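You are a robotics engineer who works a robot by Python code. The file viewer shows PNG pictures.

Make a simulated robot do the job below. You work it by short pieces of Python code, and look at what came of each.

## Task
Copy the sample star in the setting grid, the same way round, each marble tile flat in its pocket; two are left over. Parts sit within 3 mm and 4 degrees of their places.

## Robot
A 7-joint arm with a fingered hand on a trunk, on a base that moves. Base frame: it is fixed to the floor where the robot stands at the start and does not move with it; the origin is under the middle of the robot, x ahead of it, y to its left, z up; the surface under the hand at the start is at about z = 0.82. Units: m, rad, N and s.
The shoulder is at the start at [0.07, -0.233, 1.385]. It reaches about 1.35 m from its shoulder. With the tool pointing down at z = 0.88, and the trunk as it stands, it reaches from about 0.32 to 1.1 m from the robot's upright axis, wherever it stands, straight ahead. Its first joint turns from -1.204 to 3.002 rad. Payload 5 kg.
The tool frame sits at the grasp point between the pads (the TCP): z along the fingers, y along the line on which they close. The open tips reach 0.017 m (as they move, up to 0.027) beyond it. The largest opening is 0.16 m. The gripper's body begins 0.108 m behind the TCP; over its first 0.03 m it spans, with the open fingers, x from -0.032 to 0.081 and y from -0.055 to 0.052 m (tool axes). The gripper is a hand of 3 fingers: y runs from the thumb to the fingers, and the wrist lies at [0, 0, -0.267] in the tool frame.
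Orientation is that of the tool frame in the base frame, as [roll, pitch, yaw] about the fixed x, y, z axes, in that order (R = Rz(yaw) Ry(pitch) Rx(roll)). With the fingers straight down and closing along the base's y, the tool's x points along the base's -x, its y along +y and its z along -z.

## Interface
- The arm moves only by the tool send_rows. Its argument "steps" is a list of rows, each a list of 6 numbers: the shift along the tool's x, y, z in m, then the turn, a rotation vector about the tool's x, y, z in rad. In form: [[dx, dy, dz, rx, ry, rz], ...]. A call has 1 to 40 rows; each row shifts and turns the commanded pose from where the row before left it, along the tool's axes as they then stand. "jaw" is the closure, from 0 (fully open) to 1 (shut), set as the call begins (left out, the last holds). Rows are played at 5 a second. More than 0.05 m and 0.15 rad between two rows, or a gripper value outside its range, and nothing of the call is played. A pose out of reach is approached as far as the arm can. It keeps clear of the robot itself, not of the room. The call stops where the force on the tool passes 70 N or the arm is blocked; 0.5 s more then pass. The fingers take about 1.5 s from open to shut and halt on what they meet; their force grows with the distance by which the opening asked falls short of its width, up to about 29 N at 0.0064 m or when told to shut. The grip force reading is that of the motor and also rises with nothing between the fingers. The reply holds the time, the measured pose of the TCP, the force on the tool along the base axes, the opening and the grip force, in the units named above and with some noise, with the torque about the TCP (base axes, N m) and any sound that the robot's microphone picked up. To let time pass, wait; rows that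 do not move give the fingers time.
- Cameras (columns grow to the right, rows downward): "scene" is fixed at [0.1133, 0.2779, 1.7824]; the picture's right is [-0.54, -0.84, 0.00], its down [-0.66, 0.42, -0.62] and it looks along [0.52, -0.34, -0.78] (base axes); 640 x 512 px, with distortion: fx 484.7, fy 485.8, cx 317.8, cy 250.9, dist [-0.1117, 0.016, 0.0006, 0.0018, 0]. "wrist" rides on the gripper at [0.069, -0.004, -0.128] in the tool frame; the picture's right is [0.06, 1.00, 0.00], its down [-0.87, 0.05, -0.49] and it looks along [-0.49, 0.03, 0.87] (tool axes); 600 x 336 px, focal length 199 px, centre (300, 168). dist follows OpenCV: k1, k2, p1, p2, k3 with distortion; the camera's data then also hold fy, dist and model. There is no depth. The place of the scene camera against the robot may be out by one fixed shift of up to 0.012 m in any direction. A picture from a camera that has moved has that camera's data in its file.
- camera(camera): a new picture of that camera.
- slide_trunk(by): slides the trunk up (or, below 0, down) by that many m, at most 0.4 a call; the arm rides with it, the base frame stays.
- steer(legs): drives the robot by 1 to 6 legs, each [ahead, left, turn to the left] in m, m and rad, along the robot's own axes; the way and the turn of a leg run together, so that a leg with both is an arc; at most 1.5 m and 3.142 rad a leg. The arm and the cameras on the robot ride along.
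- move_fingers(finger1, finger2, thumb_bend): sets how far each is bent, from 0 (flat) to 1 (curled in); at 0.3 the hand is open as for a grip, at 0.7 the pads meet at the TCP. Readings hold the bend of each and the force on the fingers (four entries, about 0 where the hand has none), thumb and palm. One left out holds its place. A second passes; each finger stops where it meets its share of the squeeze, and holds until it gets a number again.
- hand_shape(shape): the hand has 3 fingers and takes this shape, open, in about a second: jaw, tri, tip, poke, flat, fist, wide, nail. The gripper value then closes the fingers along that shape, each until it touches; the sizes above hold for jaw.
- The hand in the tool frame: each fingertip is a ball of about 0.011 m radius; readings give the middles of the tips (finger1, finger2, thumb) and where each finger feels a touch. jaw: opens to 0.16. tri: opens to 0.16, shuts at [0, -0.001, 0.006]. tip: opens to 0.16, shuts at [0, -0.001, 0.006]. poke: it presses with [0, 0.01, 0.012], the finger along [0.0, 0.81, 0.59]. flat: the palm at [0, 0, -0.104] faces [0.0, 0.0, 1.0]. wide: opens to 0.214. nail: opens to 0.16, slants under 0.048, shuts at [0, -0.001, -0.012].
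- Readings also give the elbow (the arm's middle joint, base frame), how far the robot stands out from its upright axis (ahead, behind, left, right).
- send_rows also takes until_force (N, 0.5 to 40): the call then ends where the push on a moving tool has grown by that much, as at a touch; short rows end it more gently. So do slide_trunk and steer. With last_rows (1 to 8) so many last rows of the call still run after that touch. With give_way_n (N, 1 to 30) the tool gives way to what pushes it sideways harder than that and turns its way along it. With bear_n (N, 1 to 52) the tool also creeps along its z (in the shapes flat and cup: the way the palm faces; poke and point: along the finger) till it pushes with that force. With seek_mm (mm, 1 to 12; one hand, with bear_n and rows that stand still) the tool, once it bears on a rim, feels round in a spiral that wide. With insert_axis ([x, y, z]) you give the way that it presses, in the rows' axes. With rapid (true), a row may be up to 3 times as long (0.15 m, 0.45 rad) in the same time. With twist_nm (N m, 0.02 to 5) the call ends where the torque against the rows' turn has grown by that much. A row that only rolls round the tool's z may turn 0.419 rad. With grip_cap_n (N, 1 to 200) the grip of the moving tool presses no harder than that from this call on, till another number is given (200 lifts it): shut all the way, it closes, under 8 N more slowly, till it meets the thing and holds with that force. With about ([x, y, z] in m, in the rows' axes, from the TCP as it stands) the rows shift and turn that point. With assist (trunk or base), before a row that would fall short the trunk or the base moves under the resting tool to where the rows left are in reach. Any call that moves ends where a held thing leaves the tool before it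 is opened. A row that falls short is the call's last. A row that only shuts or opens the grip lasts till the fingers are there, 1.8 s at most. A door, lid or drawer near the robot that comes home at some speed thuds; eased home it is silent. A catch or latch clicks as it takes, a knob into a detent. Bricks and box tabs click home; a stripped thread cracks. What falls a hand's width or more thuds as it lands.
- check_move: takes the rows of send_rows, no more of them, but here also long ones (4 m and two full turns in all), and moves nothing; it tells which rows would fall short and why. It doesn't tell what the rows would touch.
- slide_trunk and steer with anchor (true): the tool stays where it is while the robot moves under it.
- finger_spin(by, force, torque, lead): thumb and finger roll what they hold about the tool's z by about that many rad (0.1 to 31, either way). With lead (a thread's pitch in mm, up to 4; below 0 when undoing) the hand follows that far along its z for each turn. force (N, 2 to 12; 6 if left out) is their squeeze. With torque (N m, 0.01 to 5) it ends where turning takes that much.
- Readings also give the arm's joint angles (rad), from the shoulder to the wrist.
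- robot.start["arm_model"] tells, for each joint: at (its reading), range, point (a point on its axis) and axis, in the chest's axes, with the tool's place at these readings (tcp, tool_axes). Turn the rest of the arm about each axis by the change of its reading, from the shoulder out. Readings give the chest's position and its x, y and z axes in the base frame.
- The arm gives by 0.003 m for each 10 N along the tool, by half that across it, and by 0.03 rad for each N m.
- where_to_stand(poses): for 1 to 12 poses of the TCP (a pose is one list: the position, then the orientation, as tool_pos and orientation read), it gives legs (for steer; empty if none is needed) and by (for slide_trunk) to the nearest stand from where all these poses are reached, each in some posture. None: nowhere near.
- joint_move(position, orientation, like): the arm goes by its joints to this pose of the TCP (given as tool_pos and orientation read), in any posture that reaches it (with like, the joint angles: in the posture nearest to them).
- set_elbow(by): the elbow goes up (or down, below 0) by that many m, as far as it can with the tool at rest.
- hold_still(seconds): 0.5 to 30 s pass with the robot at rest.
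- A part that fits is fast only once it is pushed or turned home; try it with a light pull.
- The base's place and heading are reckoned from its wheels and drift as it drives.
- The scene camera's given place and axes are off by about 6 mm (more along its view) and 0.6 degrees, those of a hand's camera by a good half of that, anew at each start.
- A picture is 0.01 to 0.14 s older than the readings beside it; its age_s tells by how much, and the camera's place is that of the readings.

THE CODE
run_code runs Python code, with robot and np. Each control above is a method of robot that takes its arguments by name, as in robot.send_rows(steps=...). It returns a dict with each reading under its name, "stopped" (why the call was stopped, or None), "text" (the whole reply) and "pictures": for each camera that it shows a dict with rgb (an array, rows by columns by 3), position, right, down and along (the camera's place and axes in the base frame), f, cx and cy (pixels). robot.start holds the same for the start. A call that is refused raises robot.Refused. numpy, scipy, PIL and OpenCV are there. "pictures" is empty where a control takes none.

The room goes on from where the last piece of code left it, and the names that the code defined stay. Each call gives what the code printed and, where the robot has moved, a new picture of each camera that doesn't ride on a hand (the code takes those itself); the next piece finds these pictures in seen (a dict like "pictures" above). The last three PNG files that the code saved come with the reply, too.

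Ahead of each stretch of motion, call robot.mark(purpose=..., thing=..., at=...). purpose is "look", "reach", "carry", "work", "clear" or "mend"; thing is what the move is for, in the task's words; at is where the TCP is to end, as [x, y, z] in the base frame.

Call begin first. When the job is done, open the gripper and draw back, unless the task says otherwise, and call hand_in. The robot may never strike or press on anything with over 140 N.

Request:
begin()

```text
The code runs in /workdir/runs/start0.
clock: 0.0
tool_pos: [0.6379, 0.2728, 1.1291]
orientation: [-3.141, -0.002, -3.14]
contact_force: [0.4, 0.2, 0.3]
wrist_torque: [0.0, 0.0, -0.01]
width: 0.1601
grasp_force: 0.1
shape: jaw
bend: [0.3, 0.3, 0.3]
finger forces: [0.0, 0.0, 0.0, 0.1, 0.0, 0.1]
fingertips: [[0.0157, 0.0901, 0.0066], [-0.015, 0.0904, 0.0067], [0.0008, -0.0919, 0.005]]
joint angles: [2.065, -0.119, -1.923, 1.66, -1.115, 0.449, 1.796]
elbow: [0.5612, -0.1337, 1.6345]
trunk travel left (down, up): [-0.775, 0.165]
robot x, y, heading: [-0.0004, -0.0, 0.001]
stands out: [0.695, 0.28, 0.376, 0.311]
chest position: [0.0063, -0.0002, 1.3849]
chest axes: [[1.0, 0.0, -0.0046], [0.0, 1.0, 0.0005], [0.0046, -0.0005, 1.0]]
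at 0 s; pictures: scene
```

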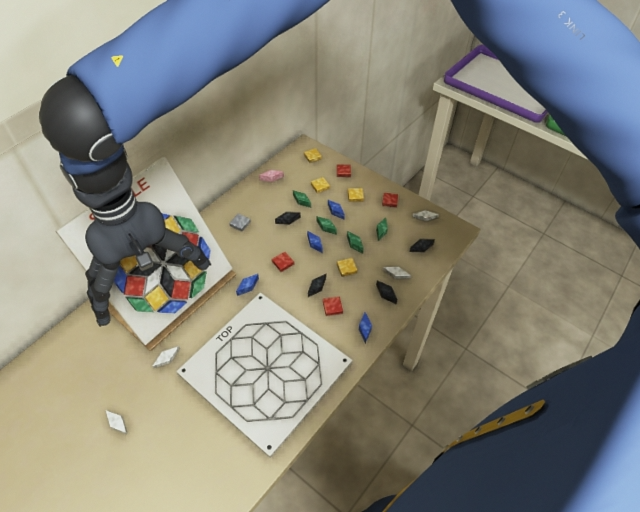

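```python
import numpy as np, cv2
from PIL import Image
print(robot.start.keys())
for k,v in robot.start.items():
    if k not in('pictures',): print(k, v)
s=robot.camera(camera='scene'); w=robot.camera(camera='wrist')
print(s.keys())
for r in (s,w):
    for n,p in r['pictures'].items():
        print(n,{k:(v if k!='rgb' else v.shape) for k,v in p.items()})
S0=s['pictures']['scene']; W0=w['pictures']['wrist']
Image.fromarray(S0['rgb']).resize((1600,1280),Image.LANCZOS).save('s0.png')
Image.fromarray(W0['rgb']).resize((1800,1008),Image.LANCZOS).save('w0.png')
```

```text
dict_keys(['stopped', 'text', 'clock', 'tool_pos', 'orientation', 'contact_force', 'wrist_torque', 'width', 'grasp_force', 'shape', 'bend', 'finger forces', 'fingertips', 'joint angles', 'elbow', 'trunk travel left (down, up)', 'robot x, y, heading', 'stands out', 'chest position', 'chest axes', 'pictures', 'arm_model'])
stopped None
text clock: 0.0
tool_pos: [0.6379, 0.2728, 1.1291]
orientation: [-3.141, -0.002, -3.14]
contact_force: [0.4, 0.2, 0.3]
wrist_torque: [0.0, 0.0, -0.01]
width: 0.1601
grasp_force: 0.1
shape: jaw
bend: [0.3, 0.3, 0.3]
finger forces: [0.0, 0.0, 0.0, 0.1, 0.0, 0.1]
fingertips: [[0.0157, 0.0901, 0.0066], [-0.015, 0.0904, 0.0067], [0.0008, -0.0919, 0.005]]
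joint angles: [2.065, -0.119, -1.923, 1.66, -1.115, 0.449, 1.796]
elbow: [0.5612, -0.1337, 1.6345]
trunk travel left (down, up): [-0.775, 0.165]
robot x, y, heading: [-0.0004, -0.0, 0.001]
stands out: [0.695, 0.28, 0.376, 0.311]
chest position: [0.0063, -0.0002, 1.3849]
chest axes: [[1.0, 0.0, -0.0046], [0.0, 1.0, 0.0005], [0.0046, -0.0005, 1.0]]
clock 0.0
tool_pos [0.6379, 0.2728, 1.1291]
orientation [-3.141, -0.002, -3.14]
contact_force [0.4, 0.2, 0.3]
wrist_torque [0.0, 0.0, -0.01]
width 0.1601
grasp_force 0.1
shape jaw
bend [0.3, 0.3, 0.3]
finger forces [0.0, 0.0, 0.0, 0.1, 0.0, 0.1]
fingertips [[0.0157, 0.0901, 0.0066], [-0.015, 0.0904, 0.0067], [0.0008, -0.0919, 0.005]]
joint angles [2.065, -0.119, -1.923, 1.66, -1.115, 0.449, 1.796]
elbow [0.5612, -0.1337, 1.6345]
trunk travel left (down, up) [-0.775, 0.165]
robot x, y, heading [-0.0004, -0.0, 0.001]
stands out [0.695, 0.28, 0.376, 0.311]
chest position [0.0063, -0.0002, 1.3849]
chest axes [[1.0, 0.0, -0.0046], [0.0, 1.0, 0.0005], [0.0046, -0.0005, 1.0]]
arm_model {'at': [2.0649, -0.11816, -1.92335, 1.66051, -1.11492, 0.44925, 1.79525], 'range': [[-1.15192, 2.96706], [-0.40143, 2.56563], [-2.56563, 2.56563], [0.03491, 2.51327], [-1.46608, 1.46608], [-2.00713, 2.00713], [-3.00197, 3.00197]], 'point': [[0.0636, -0.1446, 0.0009], [0.0636, -0.2325, 0.001], [0.2106, -0.2126, 0.081], [0.556, -0.131, 0.2542], [0.5845, 0.2657, 0.1021], [0.6251, 0.2747, 0.0175], [0.6255, 0.2747, -0.0375]], 'axis': [[0.0, -1.0, 0.0005], [0.4783, -0.0004, -0.8782], [0.8721, 0.1182, 0.4749], [-0.4846, 0.3433, 0.8045], [0.8747, 0.2011, 0.441], [-0.2227, 0.9749, -0.003], [0.0081, -0.0012, -1.0]], 'slides': [False, False, False, False, False, False, False], 'tcp': [0.6272, 0.2744, -0.2492], 'tool_axes': [[-1.0, -0.0002, -0.0081], [-0.0002, 1.0,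 -0.0012], [0.0081, -0.0012, -1.0]]}
dict_keys(['stopped', 'text', 'taken', 'pictures'])
scene {'position': array([0.1133, 0.2779, 1.7824]), 'right': array([-0.5414, -0.8408,  0.    ]), 'down': array([-0.659 ,  0.4244, -0.6209]), 'along': array([ 0.5221, -0.3362, -0.7839]), 'f': 484.7, 'cx': 317.8, 'cy': 250.9, 'fy': 485.8, 'dist': array([-0.1117,  0.016 ,  0.0006,  0.0018,  0.    ]), 'model': 'radial', 'age_s': 0.093, 'rgb': (512, 640, 3)}
wrist {'position': array([0.5684, 0.2687, 1.256 ]), 'right': array([-6.20e-02,  9.98e-01, -4.00e-04]), 'down': array([0.8696, 0.0542, 0.4907]), 'along': array([ 0.4899,  0.0301, -0.8713]), 'f': 198.6, 'cx': 300.0, 'cy': 168.0, 'age_s': 0.037, 'rgb': (336, 600, 3)}
at 0 s; pictures: s0.png, w0.png
```

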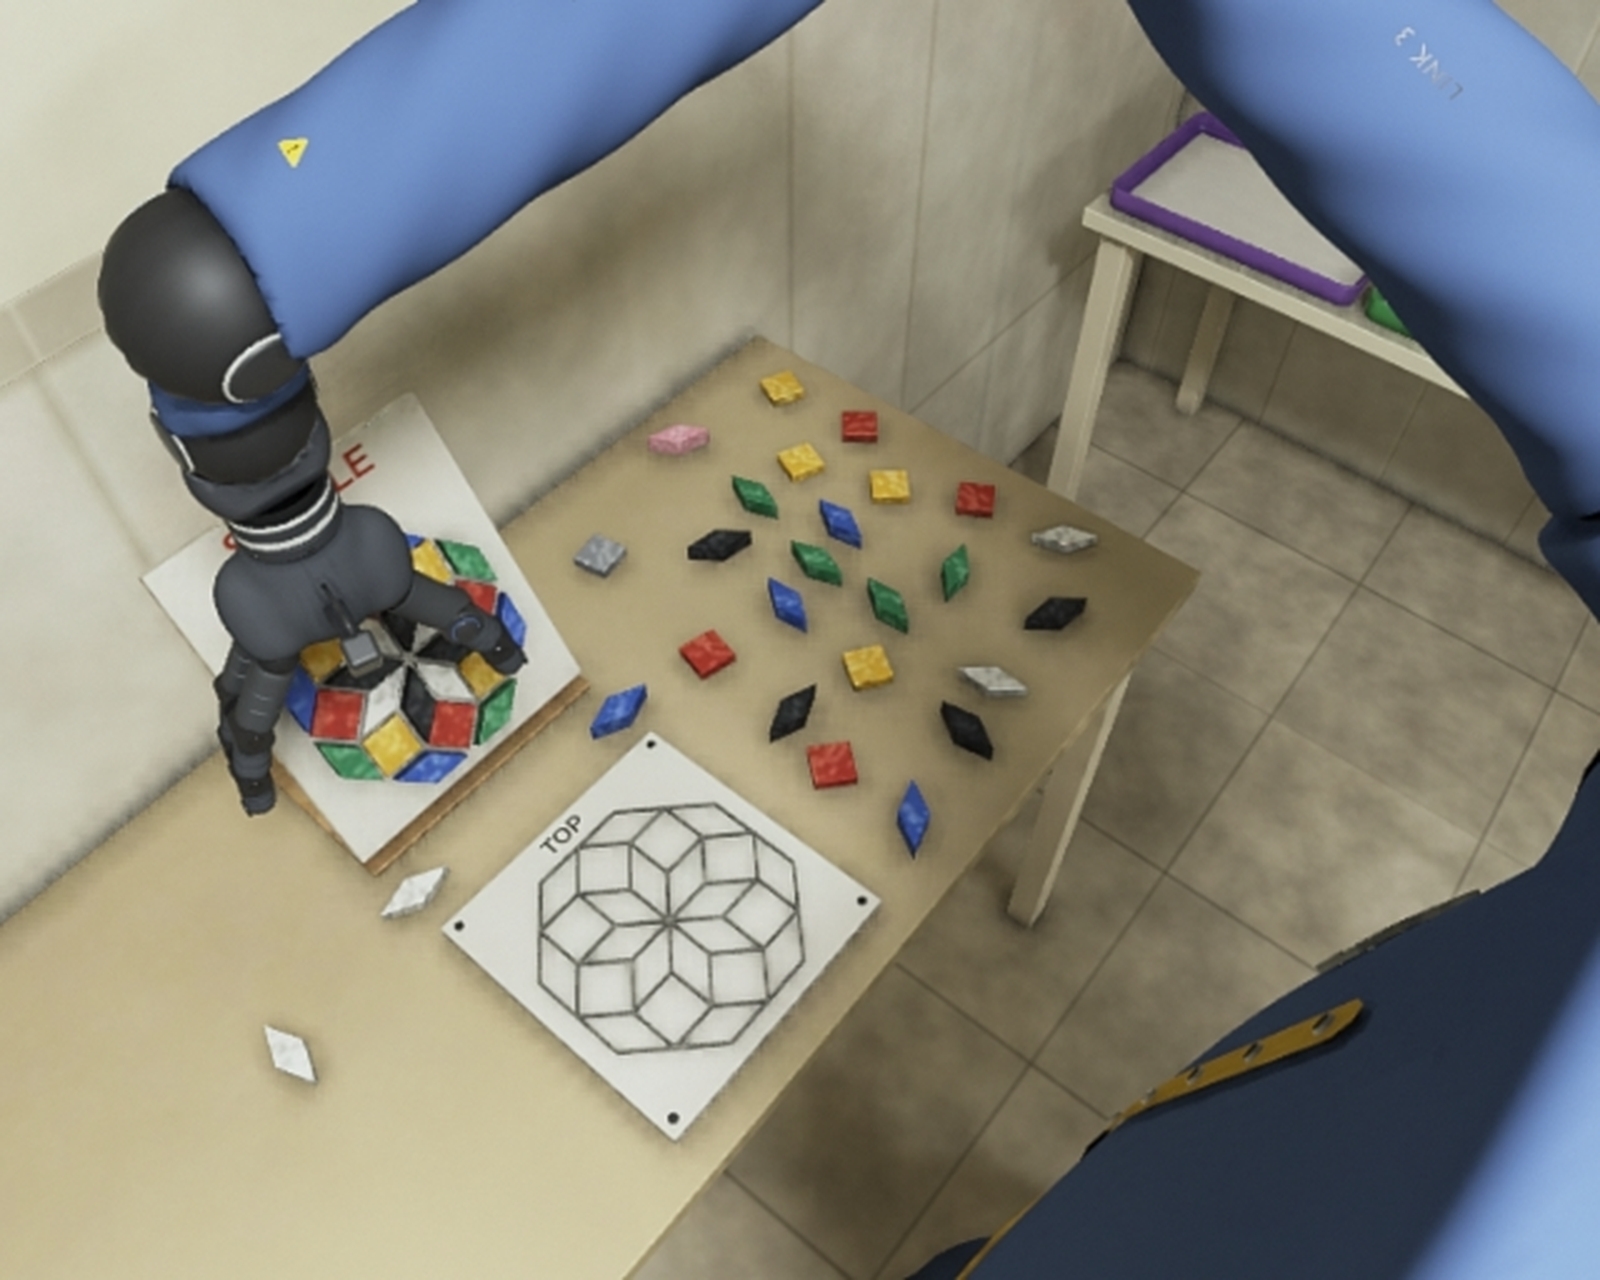

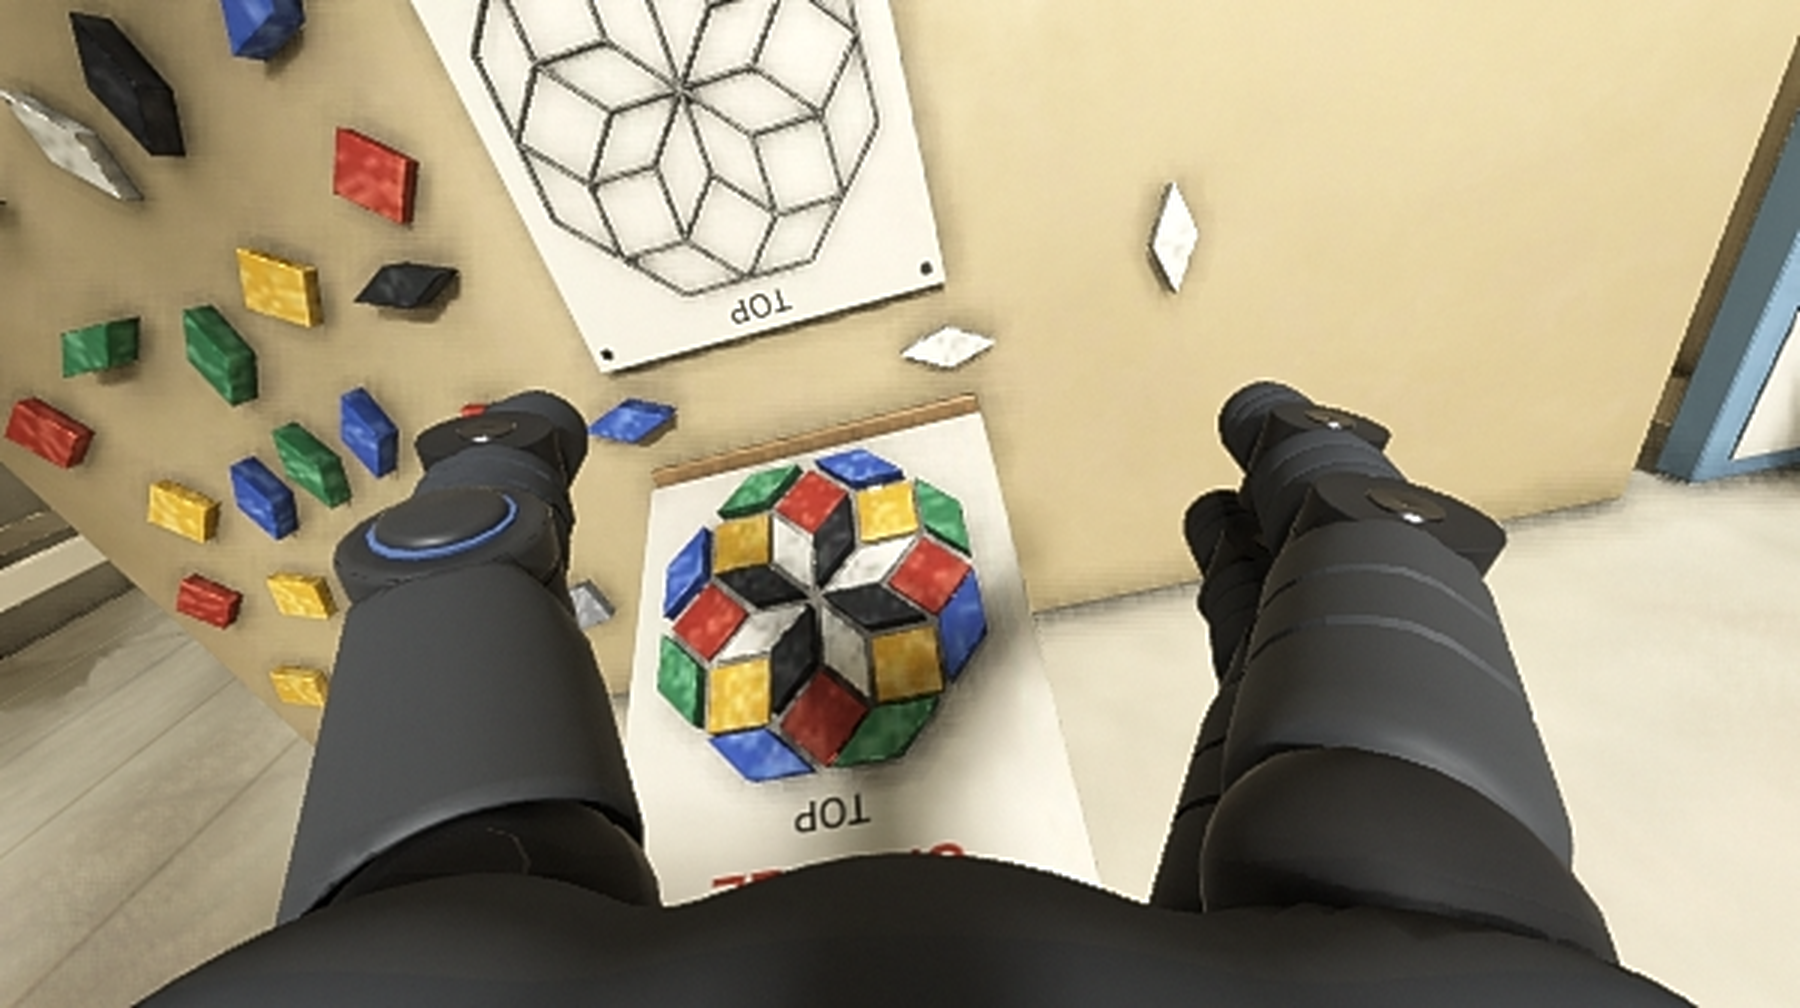

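```python
from scipy.spatial.transform import Rotation as Rot
import time, pickle
def grab(cam,n=6):
    ps=[robot.camera(camera=cam)['pictures'][cam] for i in range(n)]
    p=dict(ps[-1]); p['rgb']=np.mean([q['rgb'].astype(np.float32) for q in ps],axis=0)
    p['std']=np.std([q['rgb'].astype(np.float32) for q in ps],axis=0).mean()
    for k in ('position','right','down','along'): p[k]=np.mean([q[k] for q in ps],axis=0)
    return p
def proj(p,X):
    X=np.asarray(X,float); d=X-p['position']
    z=d@p['along']; x=d@p['right']/z; y=d@p['down']/z
    if 'dist' in p:
        k1,k2,p1,p2,k3=p['dist']; r2=x*x+y*y; f=1+k1*r2+k2*r2*r2+k3*r2**3
        x,y=x*f+2*p1*x*y+p2*(r2+2*x*x), y*f+p1*(r2+2*y*y)+2*p2*x*y
    return np.stack([p['f']*x+p['cx'],p.get('fy',p['f'])*y+p['cy']],-1)
def ray(p,uv):
    uv=np.asarray(uv,float); xd=(uv[...,0]-p['cx'])/p['f']; yd=(uv[...,1]-p['cy'])/p.get('fy',p['f'])
    x,y=xd.copy(),yd.copy()
    if 'dist' in p:
        k1,k2,p1,p2,k3=p['dist']
        for i in range(20):
            r2=x*x+y*y; f=1+k1*r2+k2*r2*r2+k3*r2**3
            x,y=(xd-2*p1*x*y-p2*(r2+2*x*x))/f,(yd-p1*(r2+2*y*y)-2*p2*x*y)/f
    return x[...,None]*p['right']+y[...,None]*p['down']+p['along']
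def back(p,uv,z):
    r=ray(p,uv); t=(z-p['position'][2])/r[...,2]
    return p['position']+t[...,None]*r
def ortho(p,z,x0,x1,y0,y1,res=0.0005):
    # picture: up = +x, left = +y
    xs=np.arange(x1,x0,-res); ys=np.arange(y1,y0,-res)
    X,Y=np.meshgrid(xs,ys,indexing='ij')
    uv=proj(p,np.stack([X,Y,np.full_like(X,z)],-1)).astype(np.float32)
    return cv2.remap(p['rgb'].astype(np.float32),uv[...,0],uv[...,1],cv2.INTER_CUBIC)
def save(a,n): Image.fromarray(np.clip(a,0,255).astype(np.uint8)).save(n)
def tri(p,uv,q,uv2):
    a=ray(p,uv);b=ray(q,uv2)
    t=np.linalg.lstsq(np.stack([a,-b],1),q['position']-p['position'],rcond=None)[0]
    A=p['position']+t[0]*a;B=q['position']+t[1]*b
    return (A+B)/2,np.linalg.norm(A-B)
t=time.time();S0=grab('scene',12);W0=grab('wrist',12);print(time.time()-t,S0['std'],W0['std'])
print(tri(S0,np.array([651,744])/2.5-.3,W0,np.array([607,355])/3-.33))
print(tri(S0,np.array([459,926])/2.5-.3,W0,np.array([926,268])/3-.33))
print(tri(S0,np.array([669,921])/2.5-.3,W0,np.array([682,92])/3-.33))
save(ortho(S0,0.825,0.25,0.95,-0.45,0.55,0.0006),'o_s.png')
save(ortho(W0,0.825,0.25,0.95,-0.45,0.55,0.0006),'o_w.png')
save(cv2.resize(W0['rgb'][130:310,190:380],None,fx=6,fy=6,interpolation=cv2.INTER_CUBIC)[::-1,::-1],'sample.png')
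```

```text
11.153977155685425 0.71682656 6.578493
(array([0.7002147 , 0.06133828, 0.8311782 ]), np.float64(0.008796933145467138))
(array([0.62249582, 0.28646497, 0.84672887]), np.float64(0.0031899334489397108))
(array([0.53773626, 0.13420082, 0.83196806]), np.float64(0.006899358739080134))
at 0 s; pictures: o_s.png, o_w.png, sample.png
```

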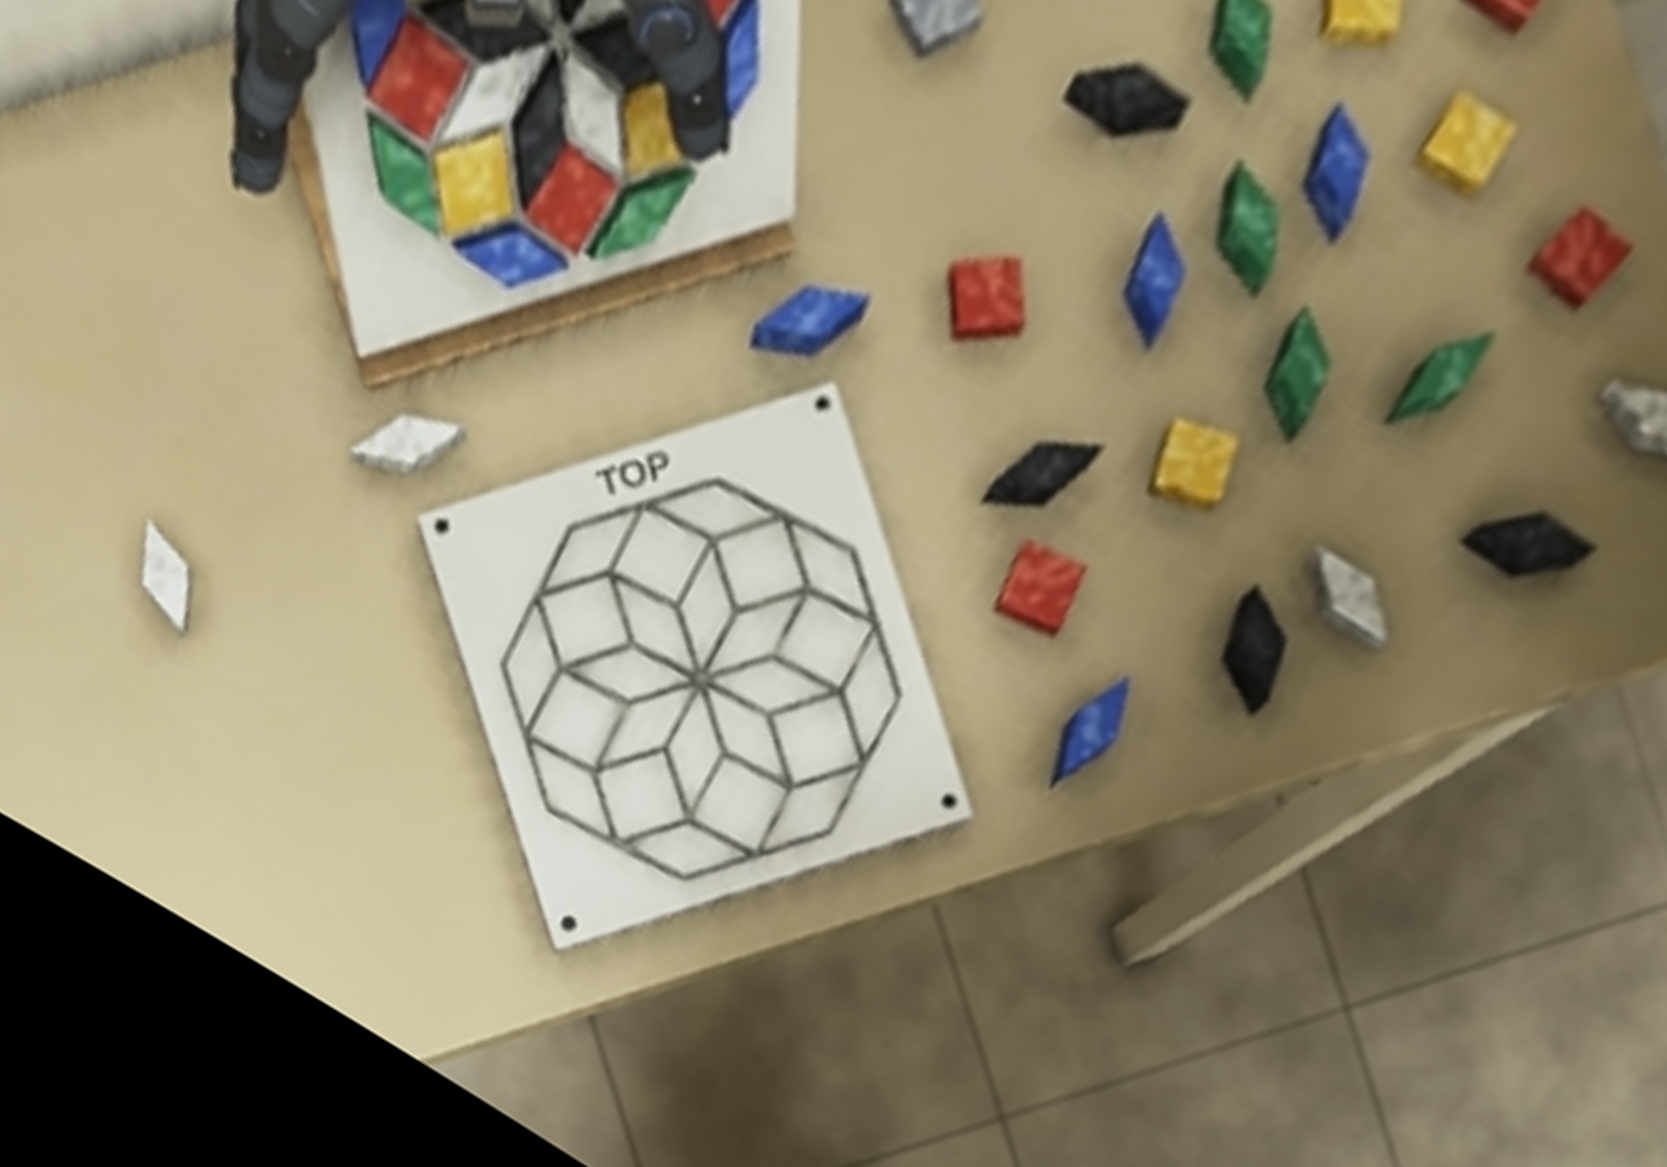

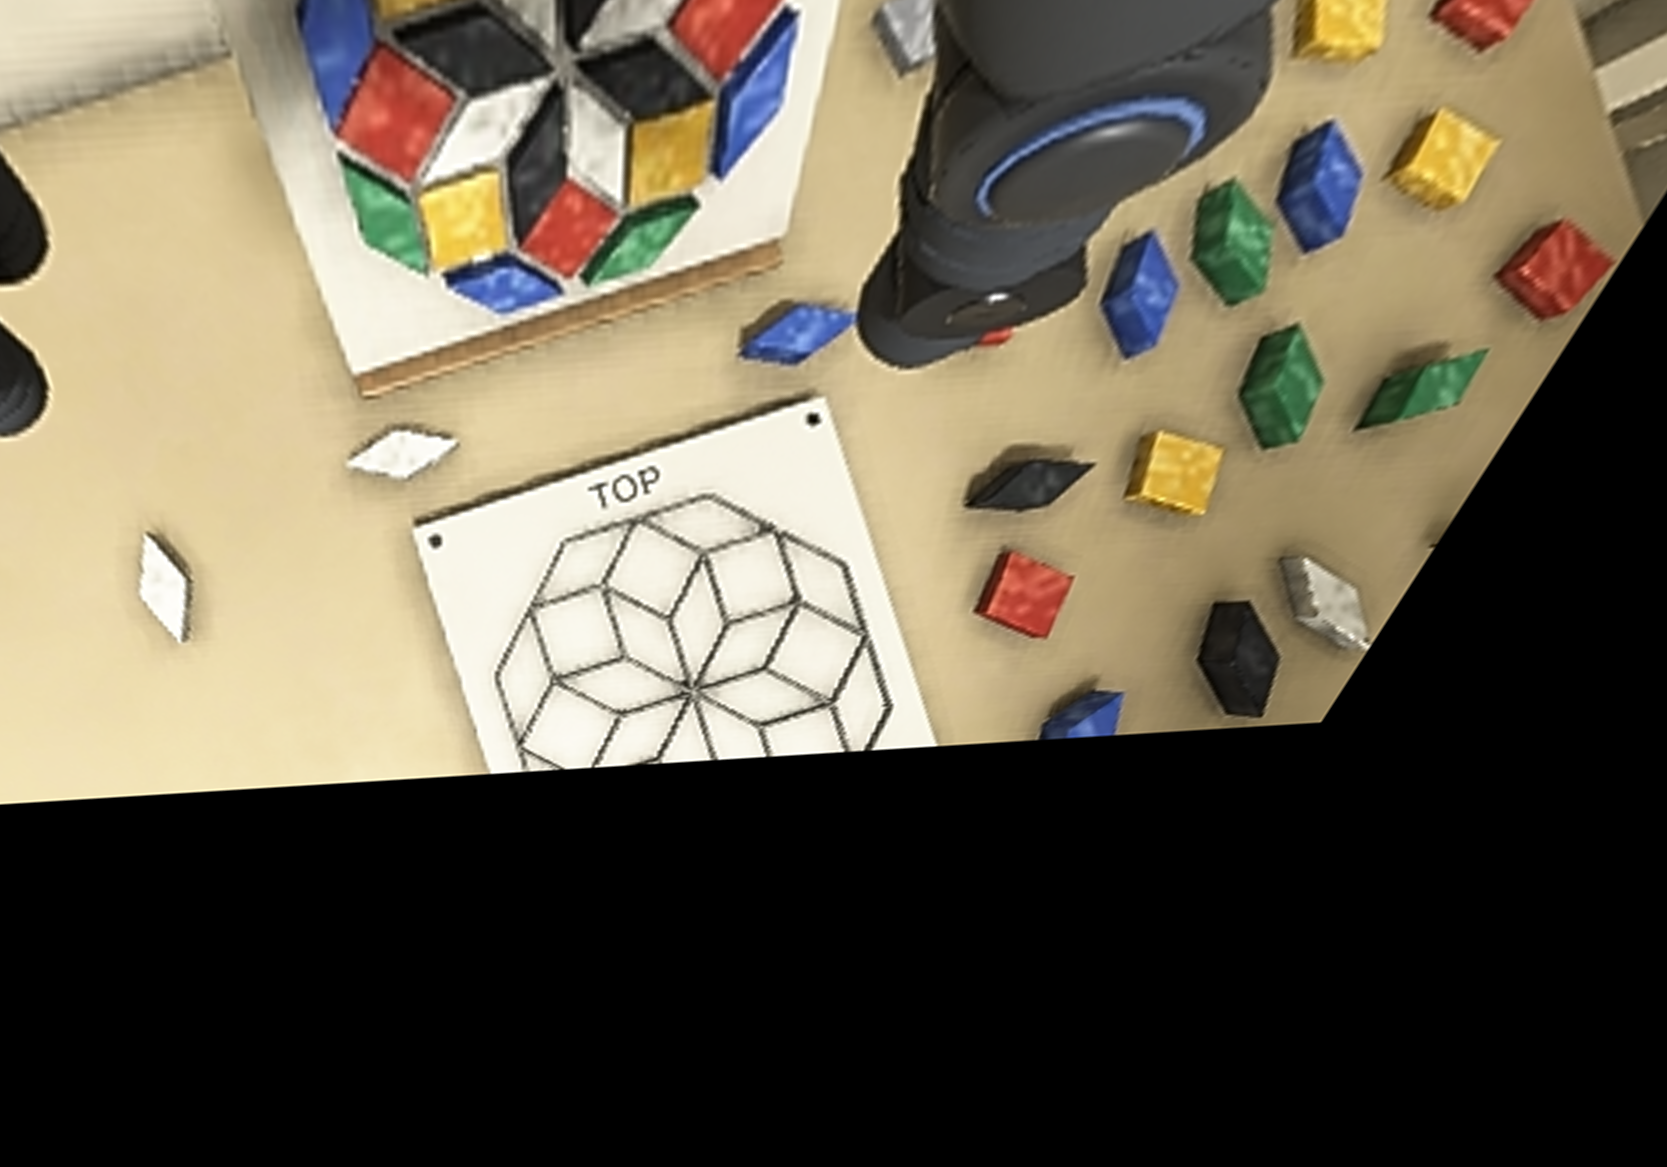

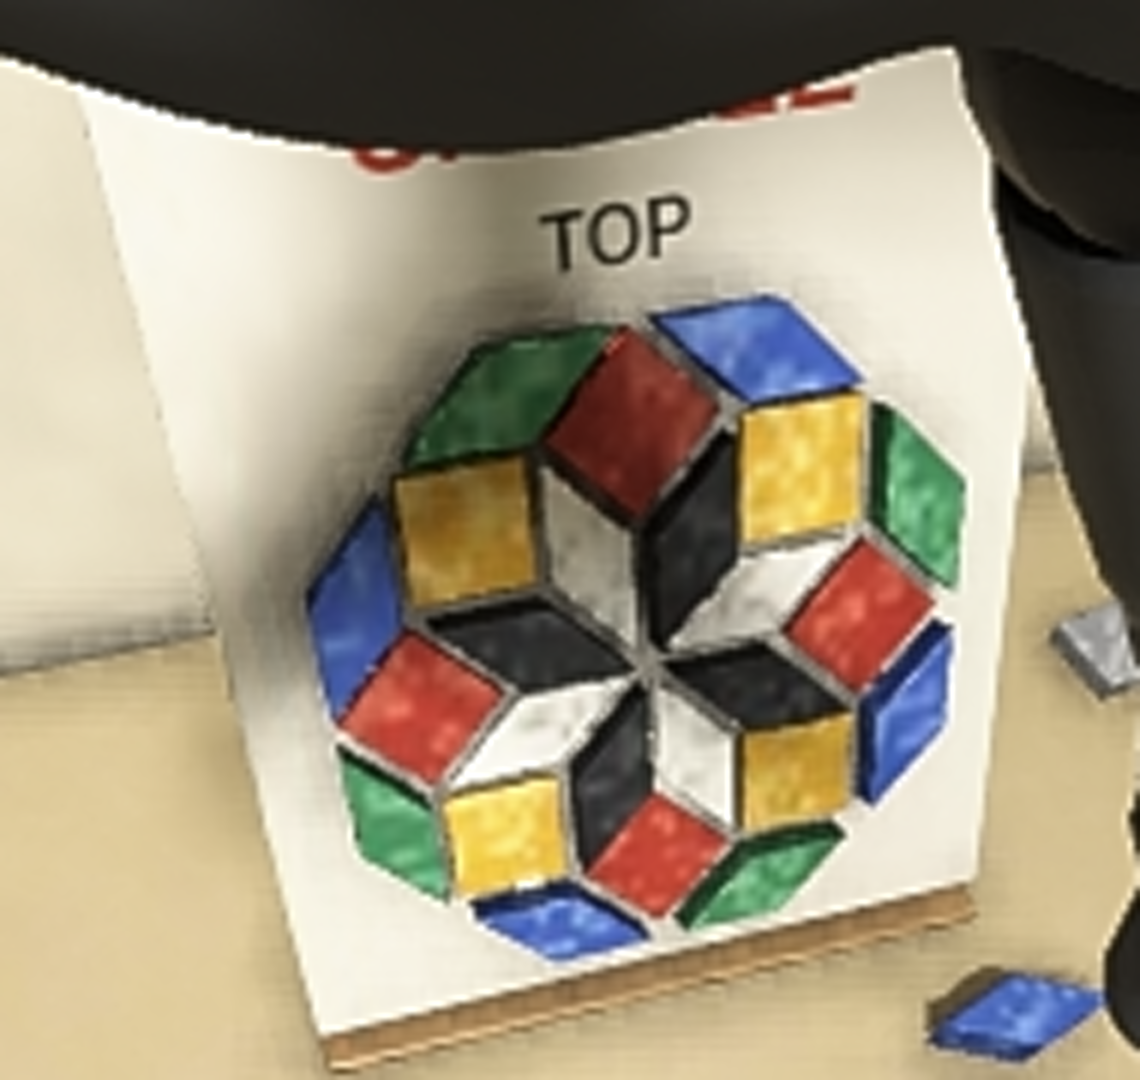

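```python
save(ortho(S0,0.83,0.35,1.2,-0.6,0.55,0.0007),'o_s.png')
save(cv2.resize(W0['rgb'][0:130,120:330],None,fx=8,fy=8,interpolation=cv2.INTER_CUBIC),'a.png')
save(cv2.resize(W0['rgb'][0:180,0:170],None,fx=8,fy=8,interpolation=cv2.INTER_CUBIC),'b.png')
```

```text
at 0 s; pictures: o_s.png, a.png, b.png
```

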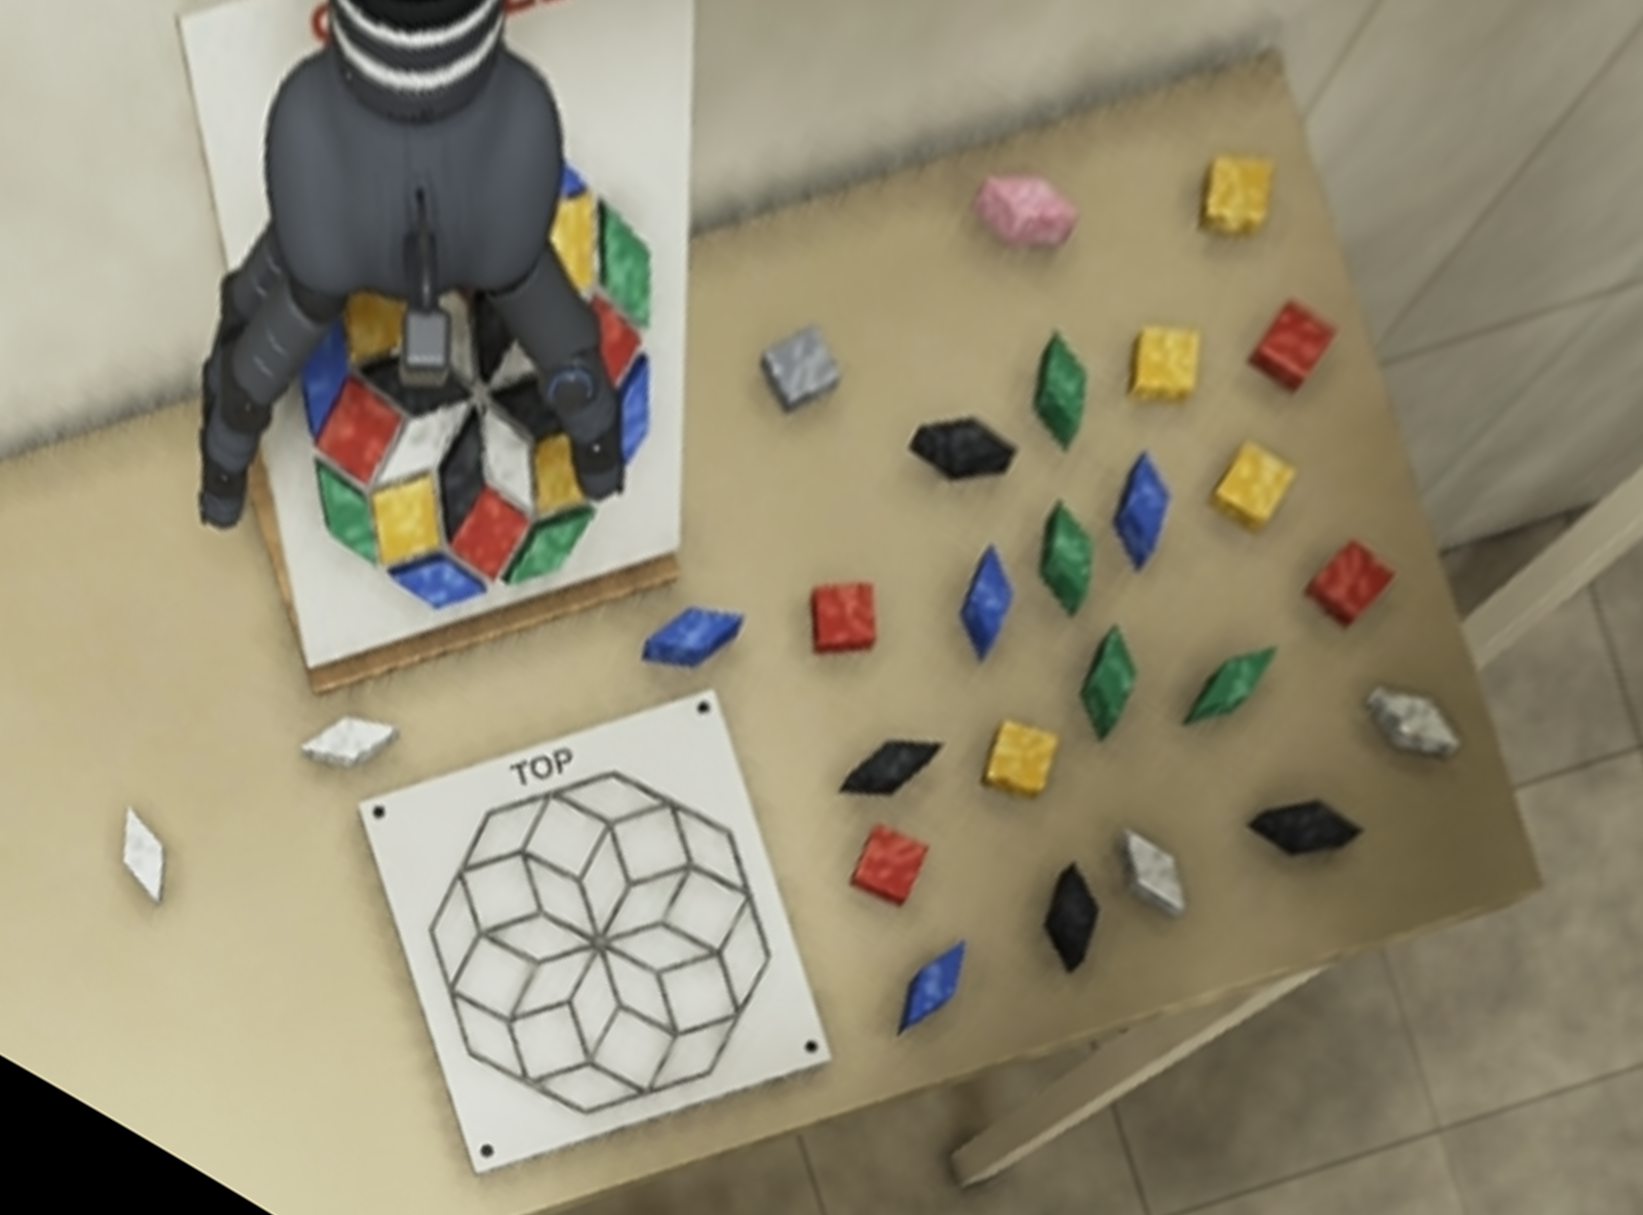

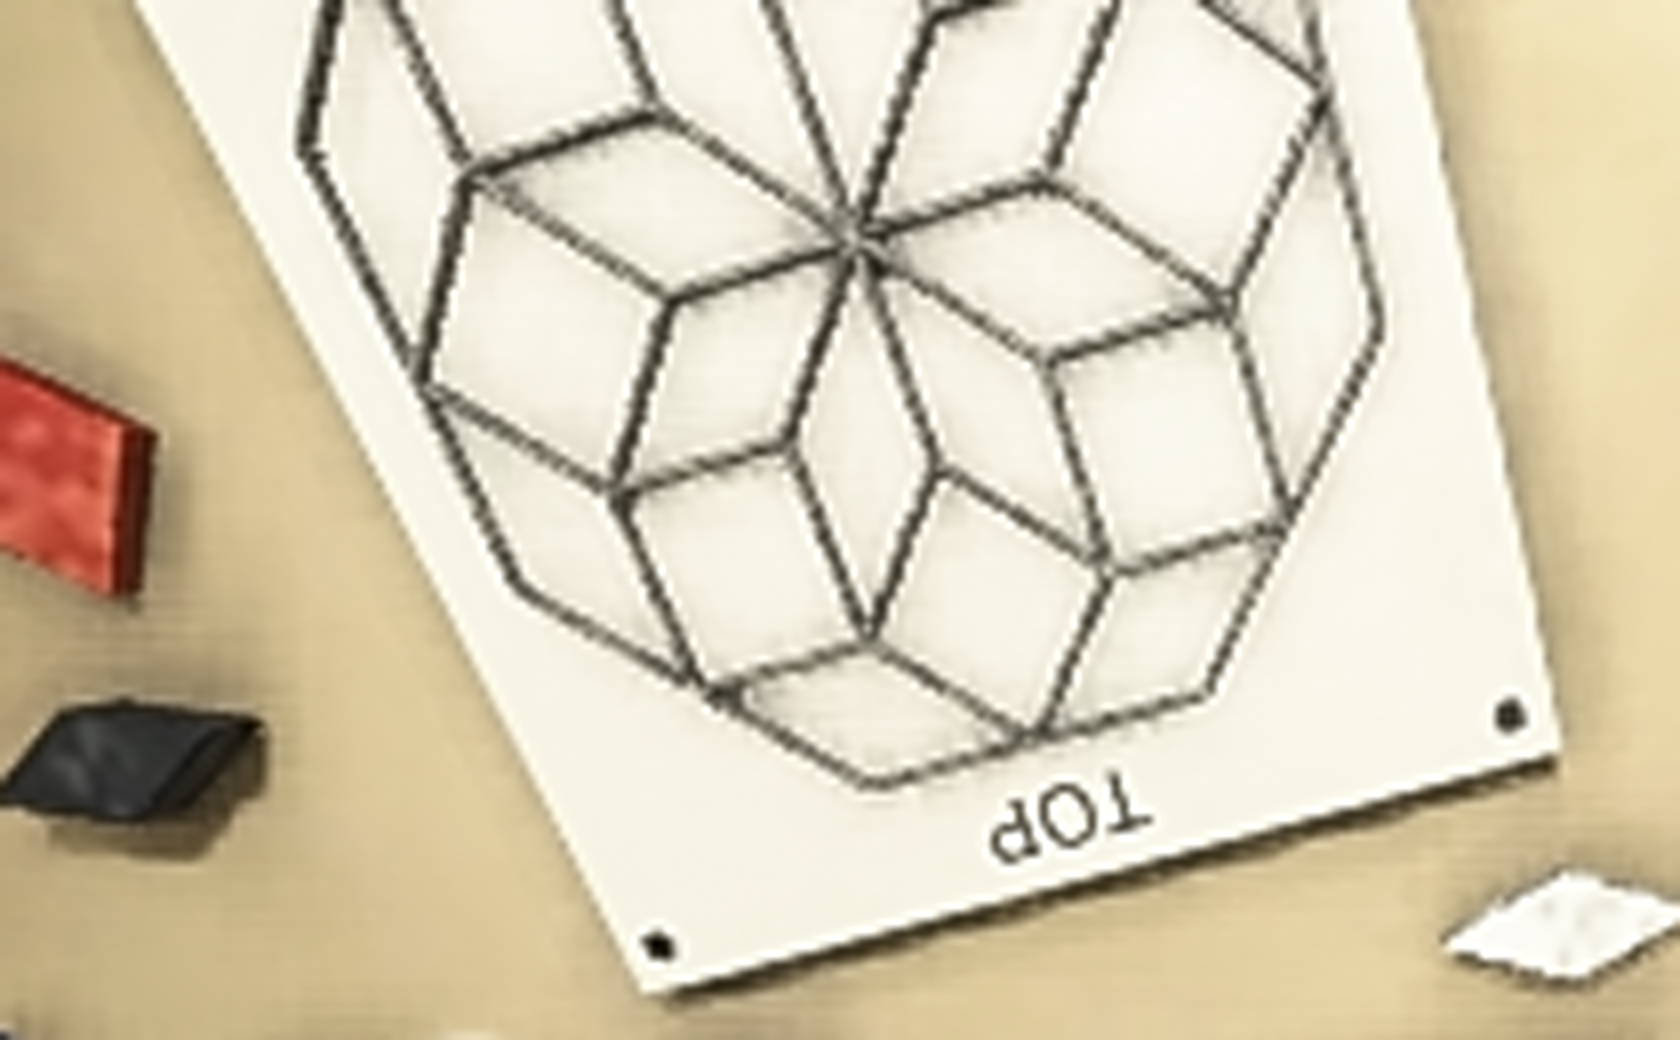

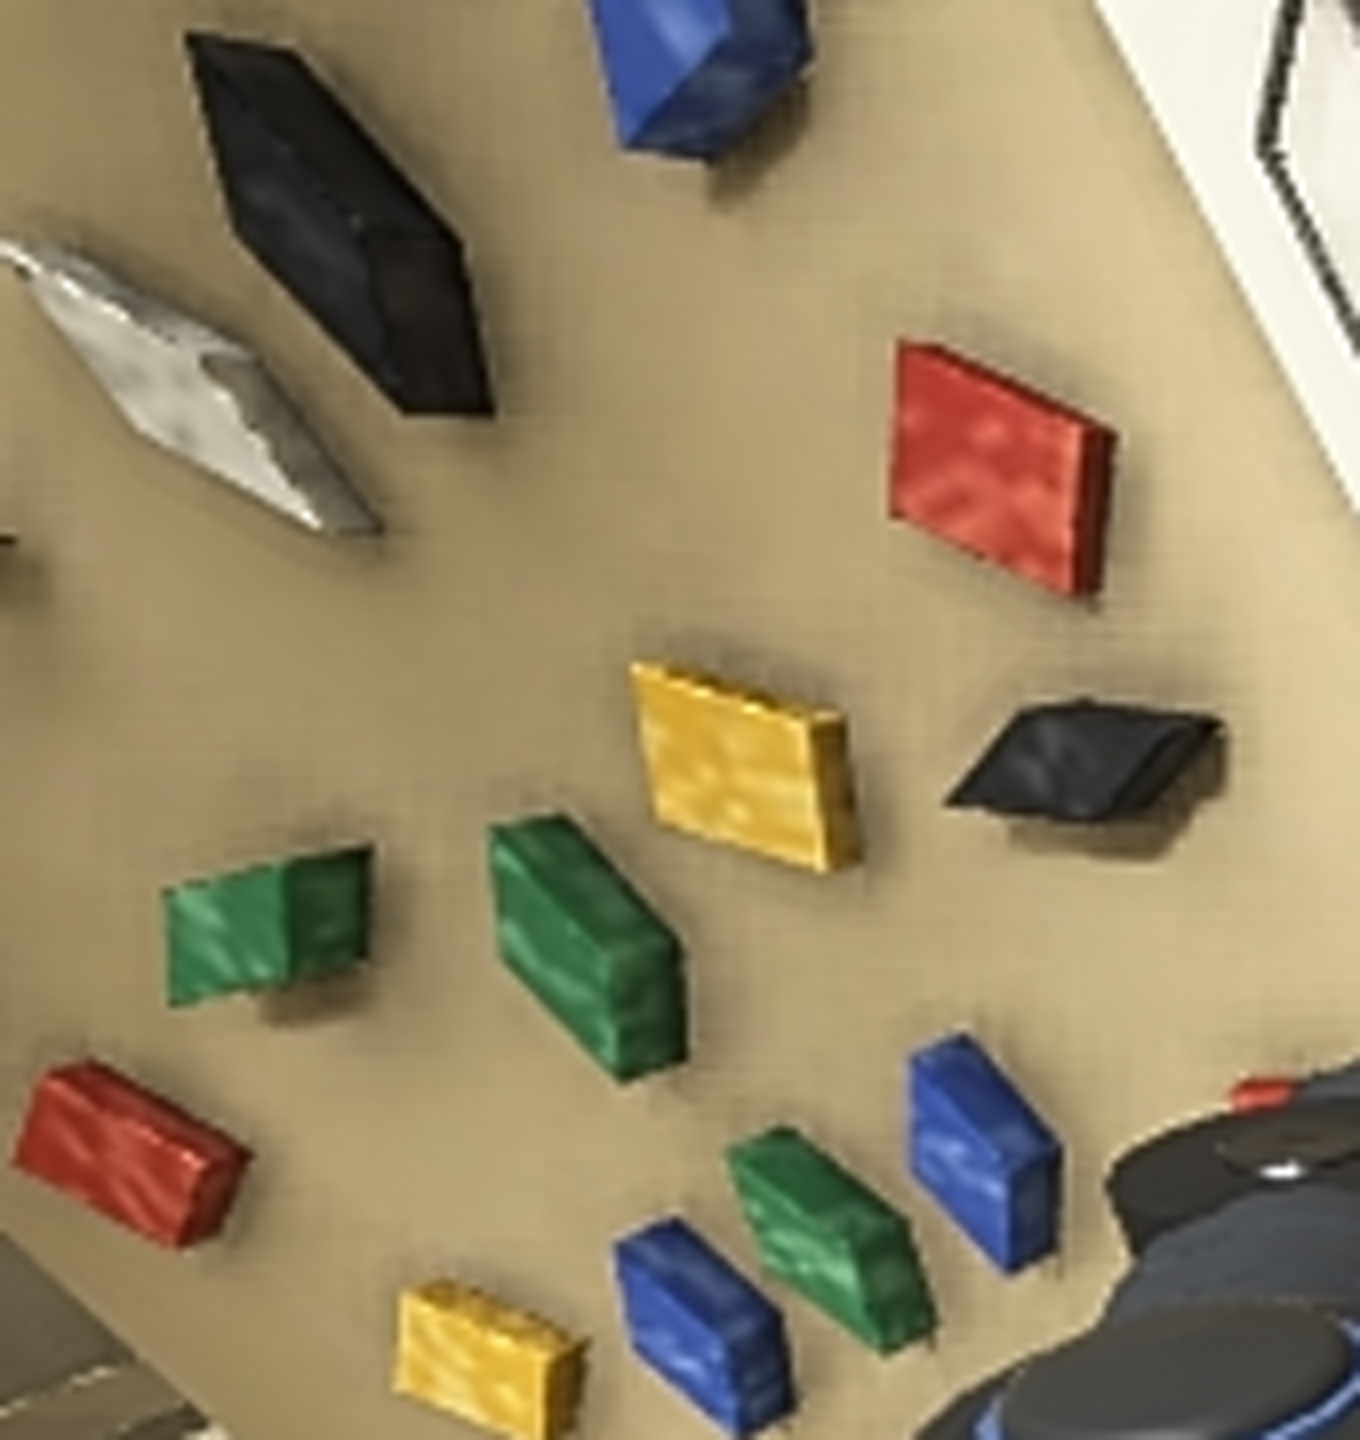

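```python
from scipy.optimize import least_squares
from scipy.ndimage import map_coordinates, gaussian_filter1d
from scipy.spatial import ConvexHull
init={'W1':((130,808),(160,903)),'W2':((302,748),(398,733)),'W3':((1127,832),(1185,912)),'W4':((1375,695),(1455,748)),
'K1':((840,793),(942,743)),'K2':((1074,863),(1071,970)),'K3':((1250,830),(1362,826)),'K4':((910,450),(1015,447)),
'B1':((643,658),(743,617)),'B2':((900,1033),(965,942)),'B3':((992,545),(982,660)),'B4':((1145,452),(1139,570)),
'G1':((1056,331),(1066,449)),'G2':((1060,500),(1073,615)),'G3':((1116,625),(1102,740)),'G4':((1185,723),(1276,646)),'P':((978,200),(1077,220))}
sq={'R1':((890,864),(880,825),(928,842)),'R2':((843,617),(815,585),(873,583)),'R3':((1350,583),(1352,540),(1393,574)),'R4':((1293,345),(1292,300),(1335,322)),
'Y1':((1021,759),(1003,722),(1058,732)),'Y2':((1254,485),(1250,442),(1295,463)),'Y3':((1166,363),(1143,326),(1199,329)),'Y4':((1237,196),(1213,157),(1271,159)),'S':((801,368),(762,355),(815,327))}
def o2w(c): return np.array([1.2-c[1]*0.0007,0.55-c[0]*0.0007])
T={}
for k,(a,b) in init.items():
    a,b=o2w(a),o2w(b); d=b-a; T[k]=dict(kind='r',x=(a+b)[0]/2,y=(a+b)[1]/2,th=np.arctan2(d[1],d[0]),h=0.012 if k[0]=='W' else 0.02,s=0.039)
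for k,(c,a,b) in sq.items():
    c,a,b=o2w(c),o2w(a),o2w(b); d=b-a; T[k]=dict(kind='s',x=c[0],y=c[1],th=np.arctan2(d[1],d[0]),h=0.012,s=0.04)
c8,s8=np.cos(np.pi/8),np.sin(np.pi/8)
def shape2(kind,s):
    return np.array([[c8,0],[0,s8],[-c8,0],[0,-s8]])*s if kind=='r' else np.array([[1,1],[-1,1],[-1,-1],[1,-1]])*s/2
def R2(t): return np.array([[np.cos(t),-np.sin(t)],[np.sin(t),np.cos(t)]])
def prism(kind,x,y,th,h,s,z0):
    q=shape2(kind,s)@R2(th).T+[x,y]
    return np.vstack([np.c_[q,np.full(4,z0+h)],np.c_[q,np.full(4,z0)]])
def samp(img,uv):
    return np.stack([map_coordinates(img[...,c],[uv[...,1],uv[...,0]],order=1,mode='nearest') for c in range(3)],-1)
def find_edges(p,V,edges,rng=3,step=1.5,mode='step',margin=0.15):
    # returns list of (i,j,uv,strength): image points which lie on edge i-j
    uv=proj(p,V); out=[]; H,Wd=p['rgb'].shape[:2]
    ts=np.arange(-rng-1,rng+1.01,0.25)
    for i,j in edges:
        L=np.linalg.norm(uv[j]-uv[i])
        if L<4 or L>2000: continue
        m=max(margin,1.5/L); f=np.linspace(m,1-m,max(2,int(L*(1-2*m)/step)))
        P=proj(p,V[i]+f[:,None]*(V[j]-V[i])); d=(uv[j]-uv[i])/L; n=np.array([-d[1],d[0]])
        ok=(P[:,0]>rng)&(P[:,0]<Wd-rng-1)&(P[:,1]>rng)&(P[:,1]<H-rng-1)
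        P=P[ok]
        if not len(P): continue
        pr=samp(p['rgb'],P[:,None,:]+ts[None,:,None]*n)
        pr=(pr+samp(p['rgb'],P[:,None,:]+0.6*d+ts[None,:,None]*n)+samp(p['rgb'],P[:,None,:]-0.6*d+ts[None,:,None]*n))/3
        if mode=='step': g=np.linalg.norm(gaussian_filter1d(pr,2.0,axis=1,order=1,mode='nearest'),axis=-1)*4
        else: g=gaussian_filter1d(pr.mean(-1),3.5,axis=1,order=2,mode='nearest')*16
        gg=g[:,4:-4]; k=gg.argmax(1)+4; r=np.arange(len(P))
        a,b,c=g[r,k-1],g[r,k],g[r,k+1]; den=a-2*b+c; off=np.where(den<0,0.5*(a-c)/np.minimum(den,-1e-9),0).clip(-1,1)
        t=ts[k]+off*0.25
        for q,tt,bb,kk in zip(P,t,b,k):
            if 4<kk<len(ts)-5: out.append((i,j,q+tt*n,bb))
    return out
def edge_res(p,V,E):
    # signed pixel distance of found points from the model edges
    I=E[0];J=E[1];r=ray(p,E[2]); a=V[I]-p['position']; b=V[J]-p['position']
    n=np.cross(a,b); nn=np.sqrt((n@p['right'])**2+(n@p['down'])**2)
    return (n*r).sum(1)/nn*p['f']
def pack(o,thr=0):
    o=[e for e in o if e[3]>thr]
    return (np.array([e[0] for e in o],int),np.array([e[1] for e in o],int),np.array([e[2] for e in o]).reshape(-1,2),np.array([e[3] for e in o]))
def sil(p,V):
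    h=ConvexHull(proj(p,V)).vertices
    return [(h[i],h[(i+1)%len(h)]) for i in range(len(h))]
# grid model: direction th points to TOP
def gridV(cx,cy,th,a,z):
    e=lambda k:np.array([np.cos(th+k*np.pi/4),np.sin(th+k*np.pi/4)])*a
    P=[np.zeros(2)]+[e(k) for k in range(8)]+[e(k)+e(k+1) for k in range(8)]+[e(k-1)+e(k)+e(k+1) for k in range(8)]+[e(k-1)+e(k)+e(k+1)+e(k+2) for k in range(8)]
    return np.c_[np.array(P)+[cx,cy],np.full(33,z)]
GE=[]
for k in range(8):
    k1=(k+1)%8
    GE+=[(0,1+k),(1+k,9+k),(1+k1,9+k),(9+k,17+k),(9+k,17+k1),(17+k,25+k),(17+k1,25+k)]
def adj(p,d):
    q=dict(p); R=Rot.from_rotvec(d[3:6]).as_matrix(); q['position']=p['position']+d[:3]
    for k in('right','down','along'): q[k]=R@p[k]
    return q
def fitgrid(p,g,z,rngs=(4,3,2,2),free_a=True):
    g=np.array(g,float)
    for rng in rngs:
        E=pack(find_edges(p,gridV(*g,z),GE,rng=rng,mode='line',margin=0.2),5)
        if free_a: r=least_squares(lambda v:edge_res(p,gridV(*v,z),E),g,loss='soft_l1',f_scale=0.3,x_scale=[1,1,10,0.5]); g=r.x
        else: r=least_squares(lambda v:edge_res(p,gridV(*v,g[3],z),E),g[:3],loss='soft_l1',f_scale=0.3,x_scale=[1,1,10]); g[:3]=r.x
    return g,np.median(abs(r.fun)),len(r.fun)
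c=o2w((599,941)); d=o2w((552,795))-c
for z in (0.825,0.83,0.835):
    print(z,fitgrid(S0,[c[0],c[1],np.arctan2(d[1],d[0]),0.045],z), fitgrid(W0,[c[0]-0.005,c[1]+0.004,np.arctan2(d[1],d[0]),0.045],z))
```

```text
0.825 (array([0.54241688, 0.12985006, 0.3100257 , 0.04575523]), np.float64(0.058967155005865975), 435) (array([0.53530389, 0.13478798, 0.31118272, 0.04527757]), np.float64(0.08098470216714272), 399)
0.83 (array([0.54017583, 0.13062324, 0.3100257 , 0.04551627]), np.float64(0.05896699774732267), 435) (array([0.53568784, 0.13634148, 0.31118272, 0.04475231]), np.float64(0.08098472445213327), 399)
0.835 (array([0.53793477, 0.13139643, 0.3100257 , 0.04527732]), np.float64(0.058967028159755776), 435) (array([0.53607178, 0.13789499, 0.31118272, 0.04422705]), np.float64(0.0809845549369722), 399)
at 0 s; pictures: none, as the robot has not moved
```

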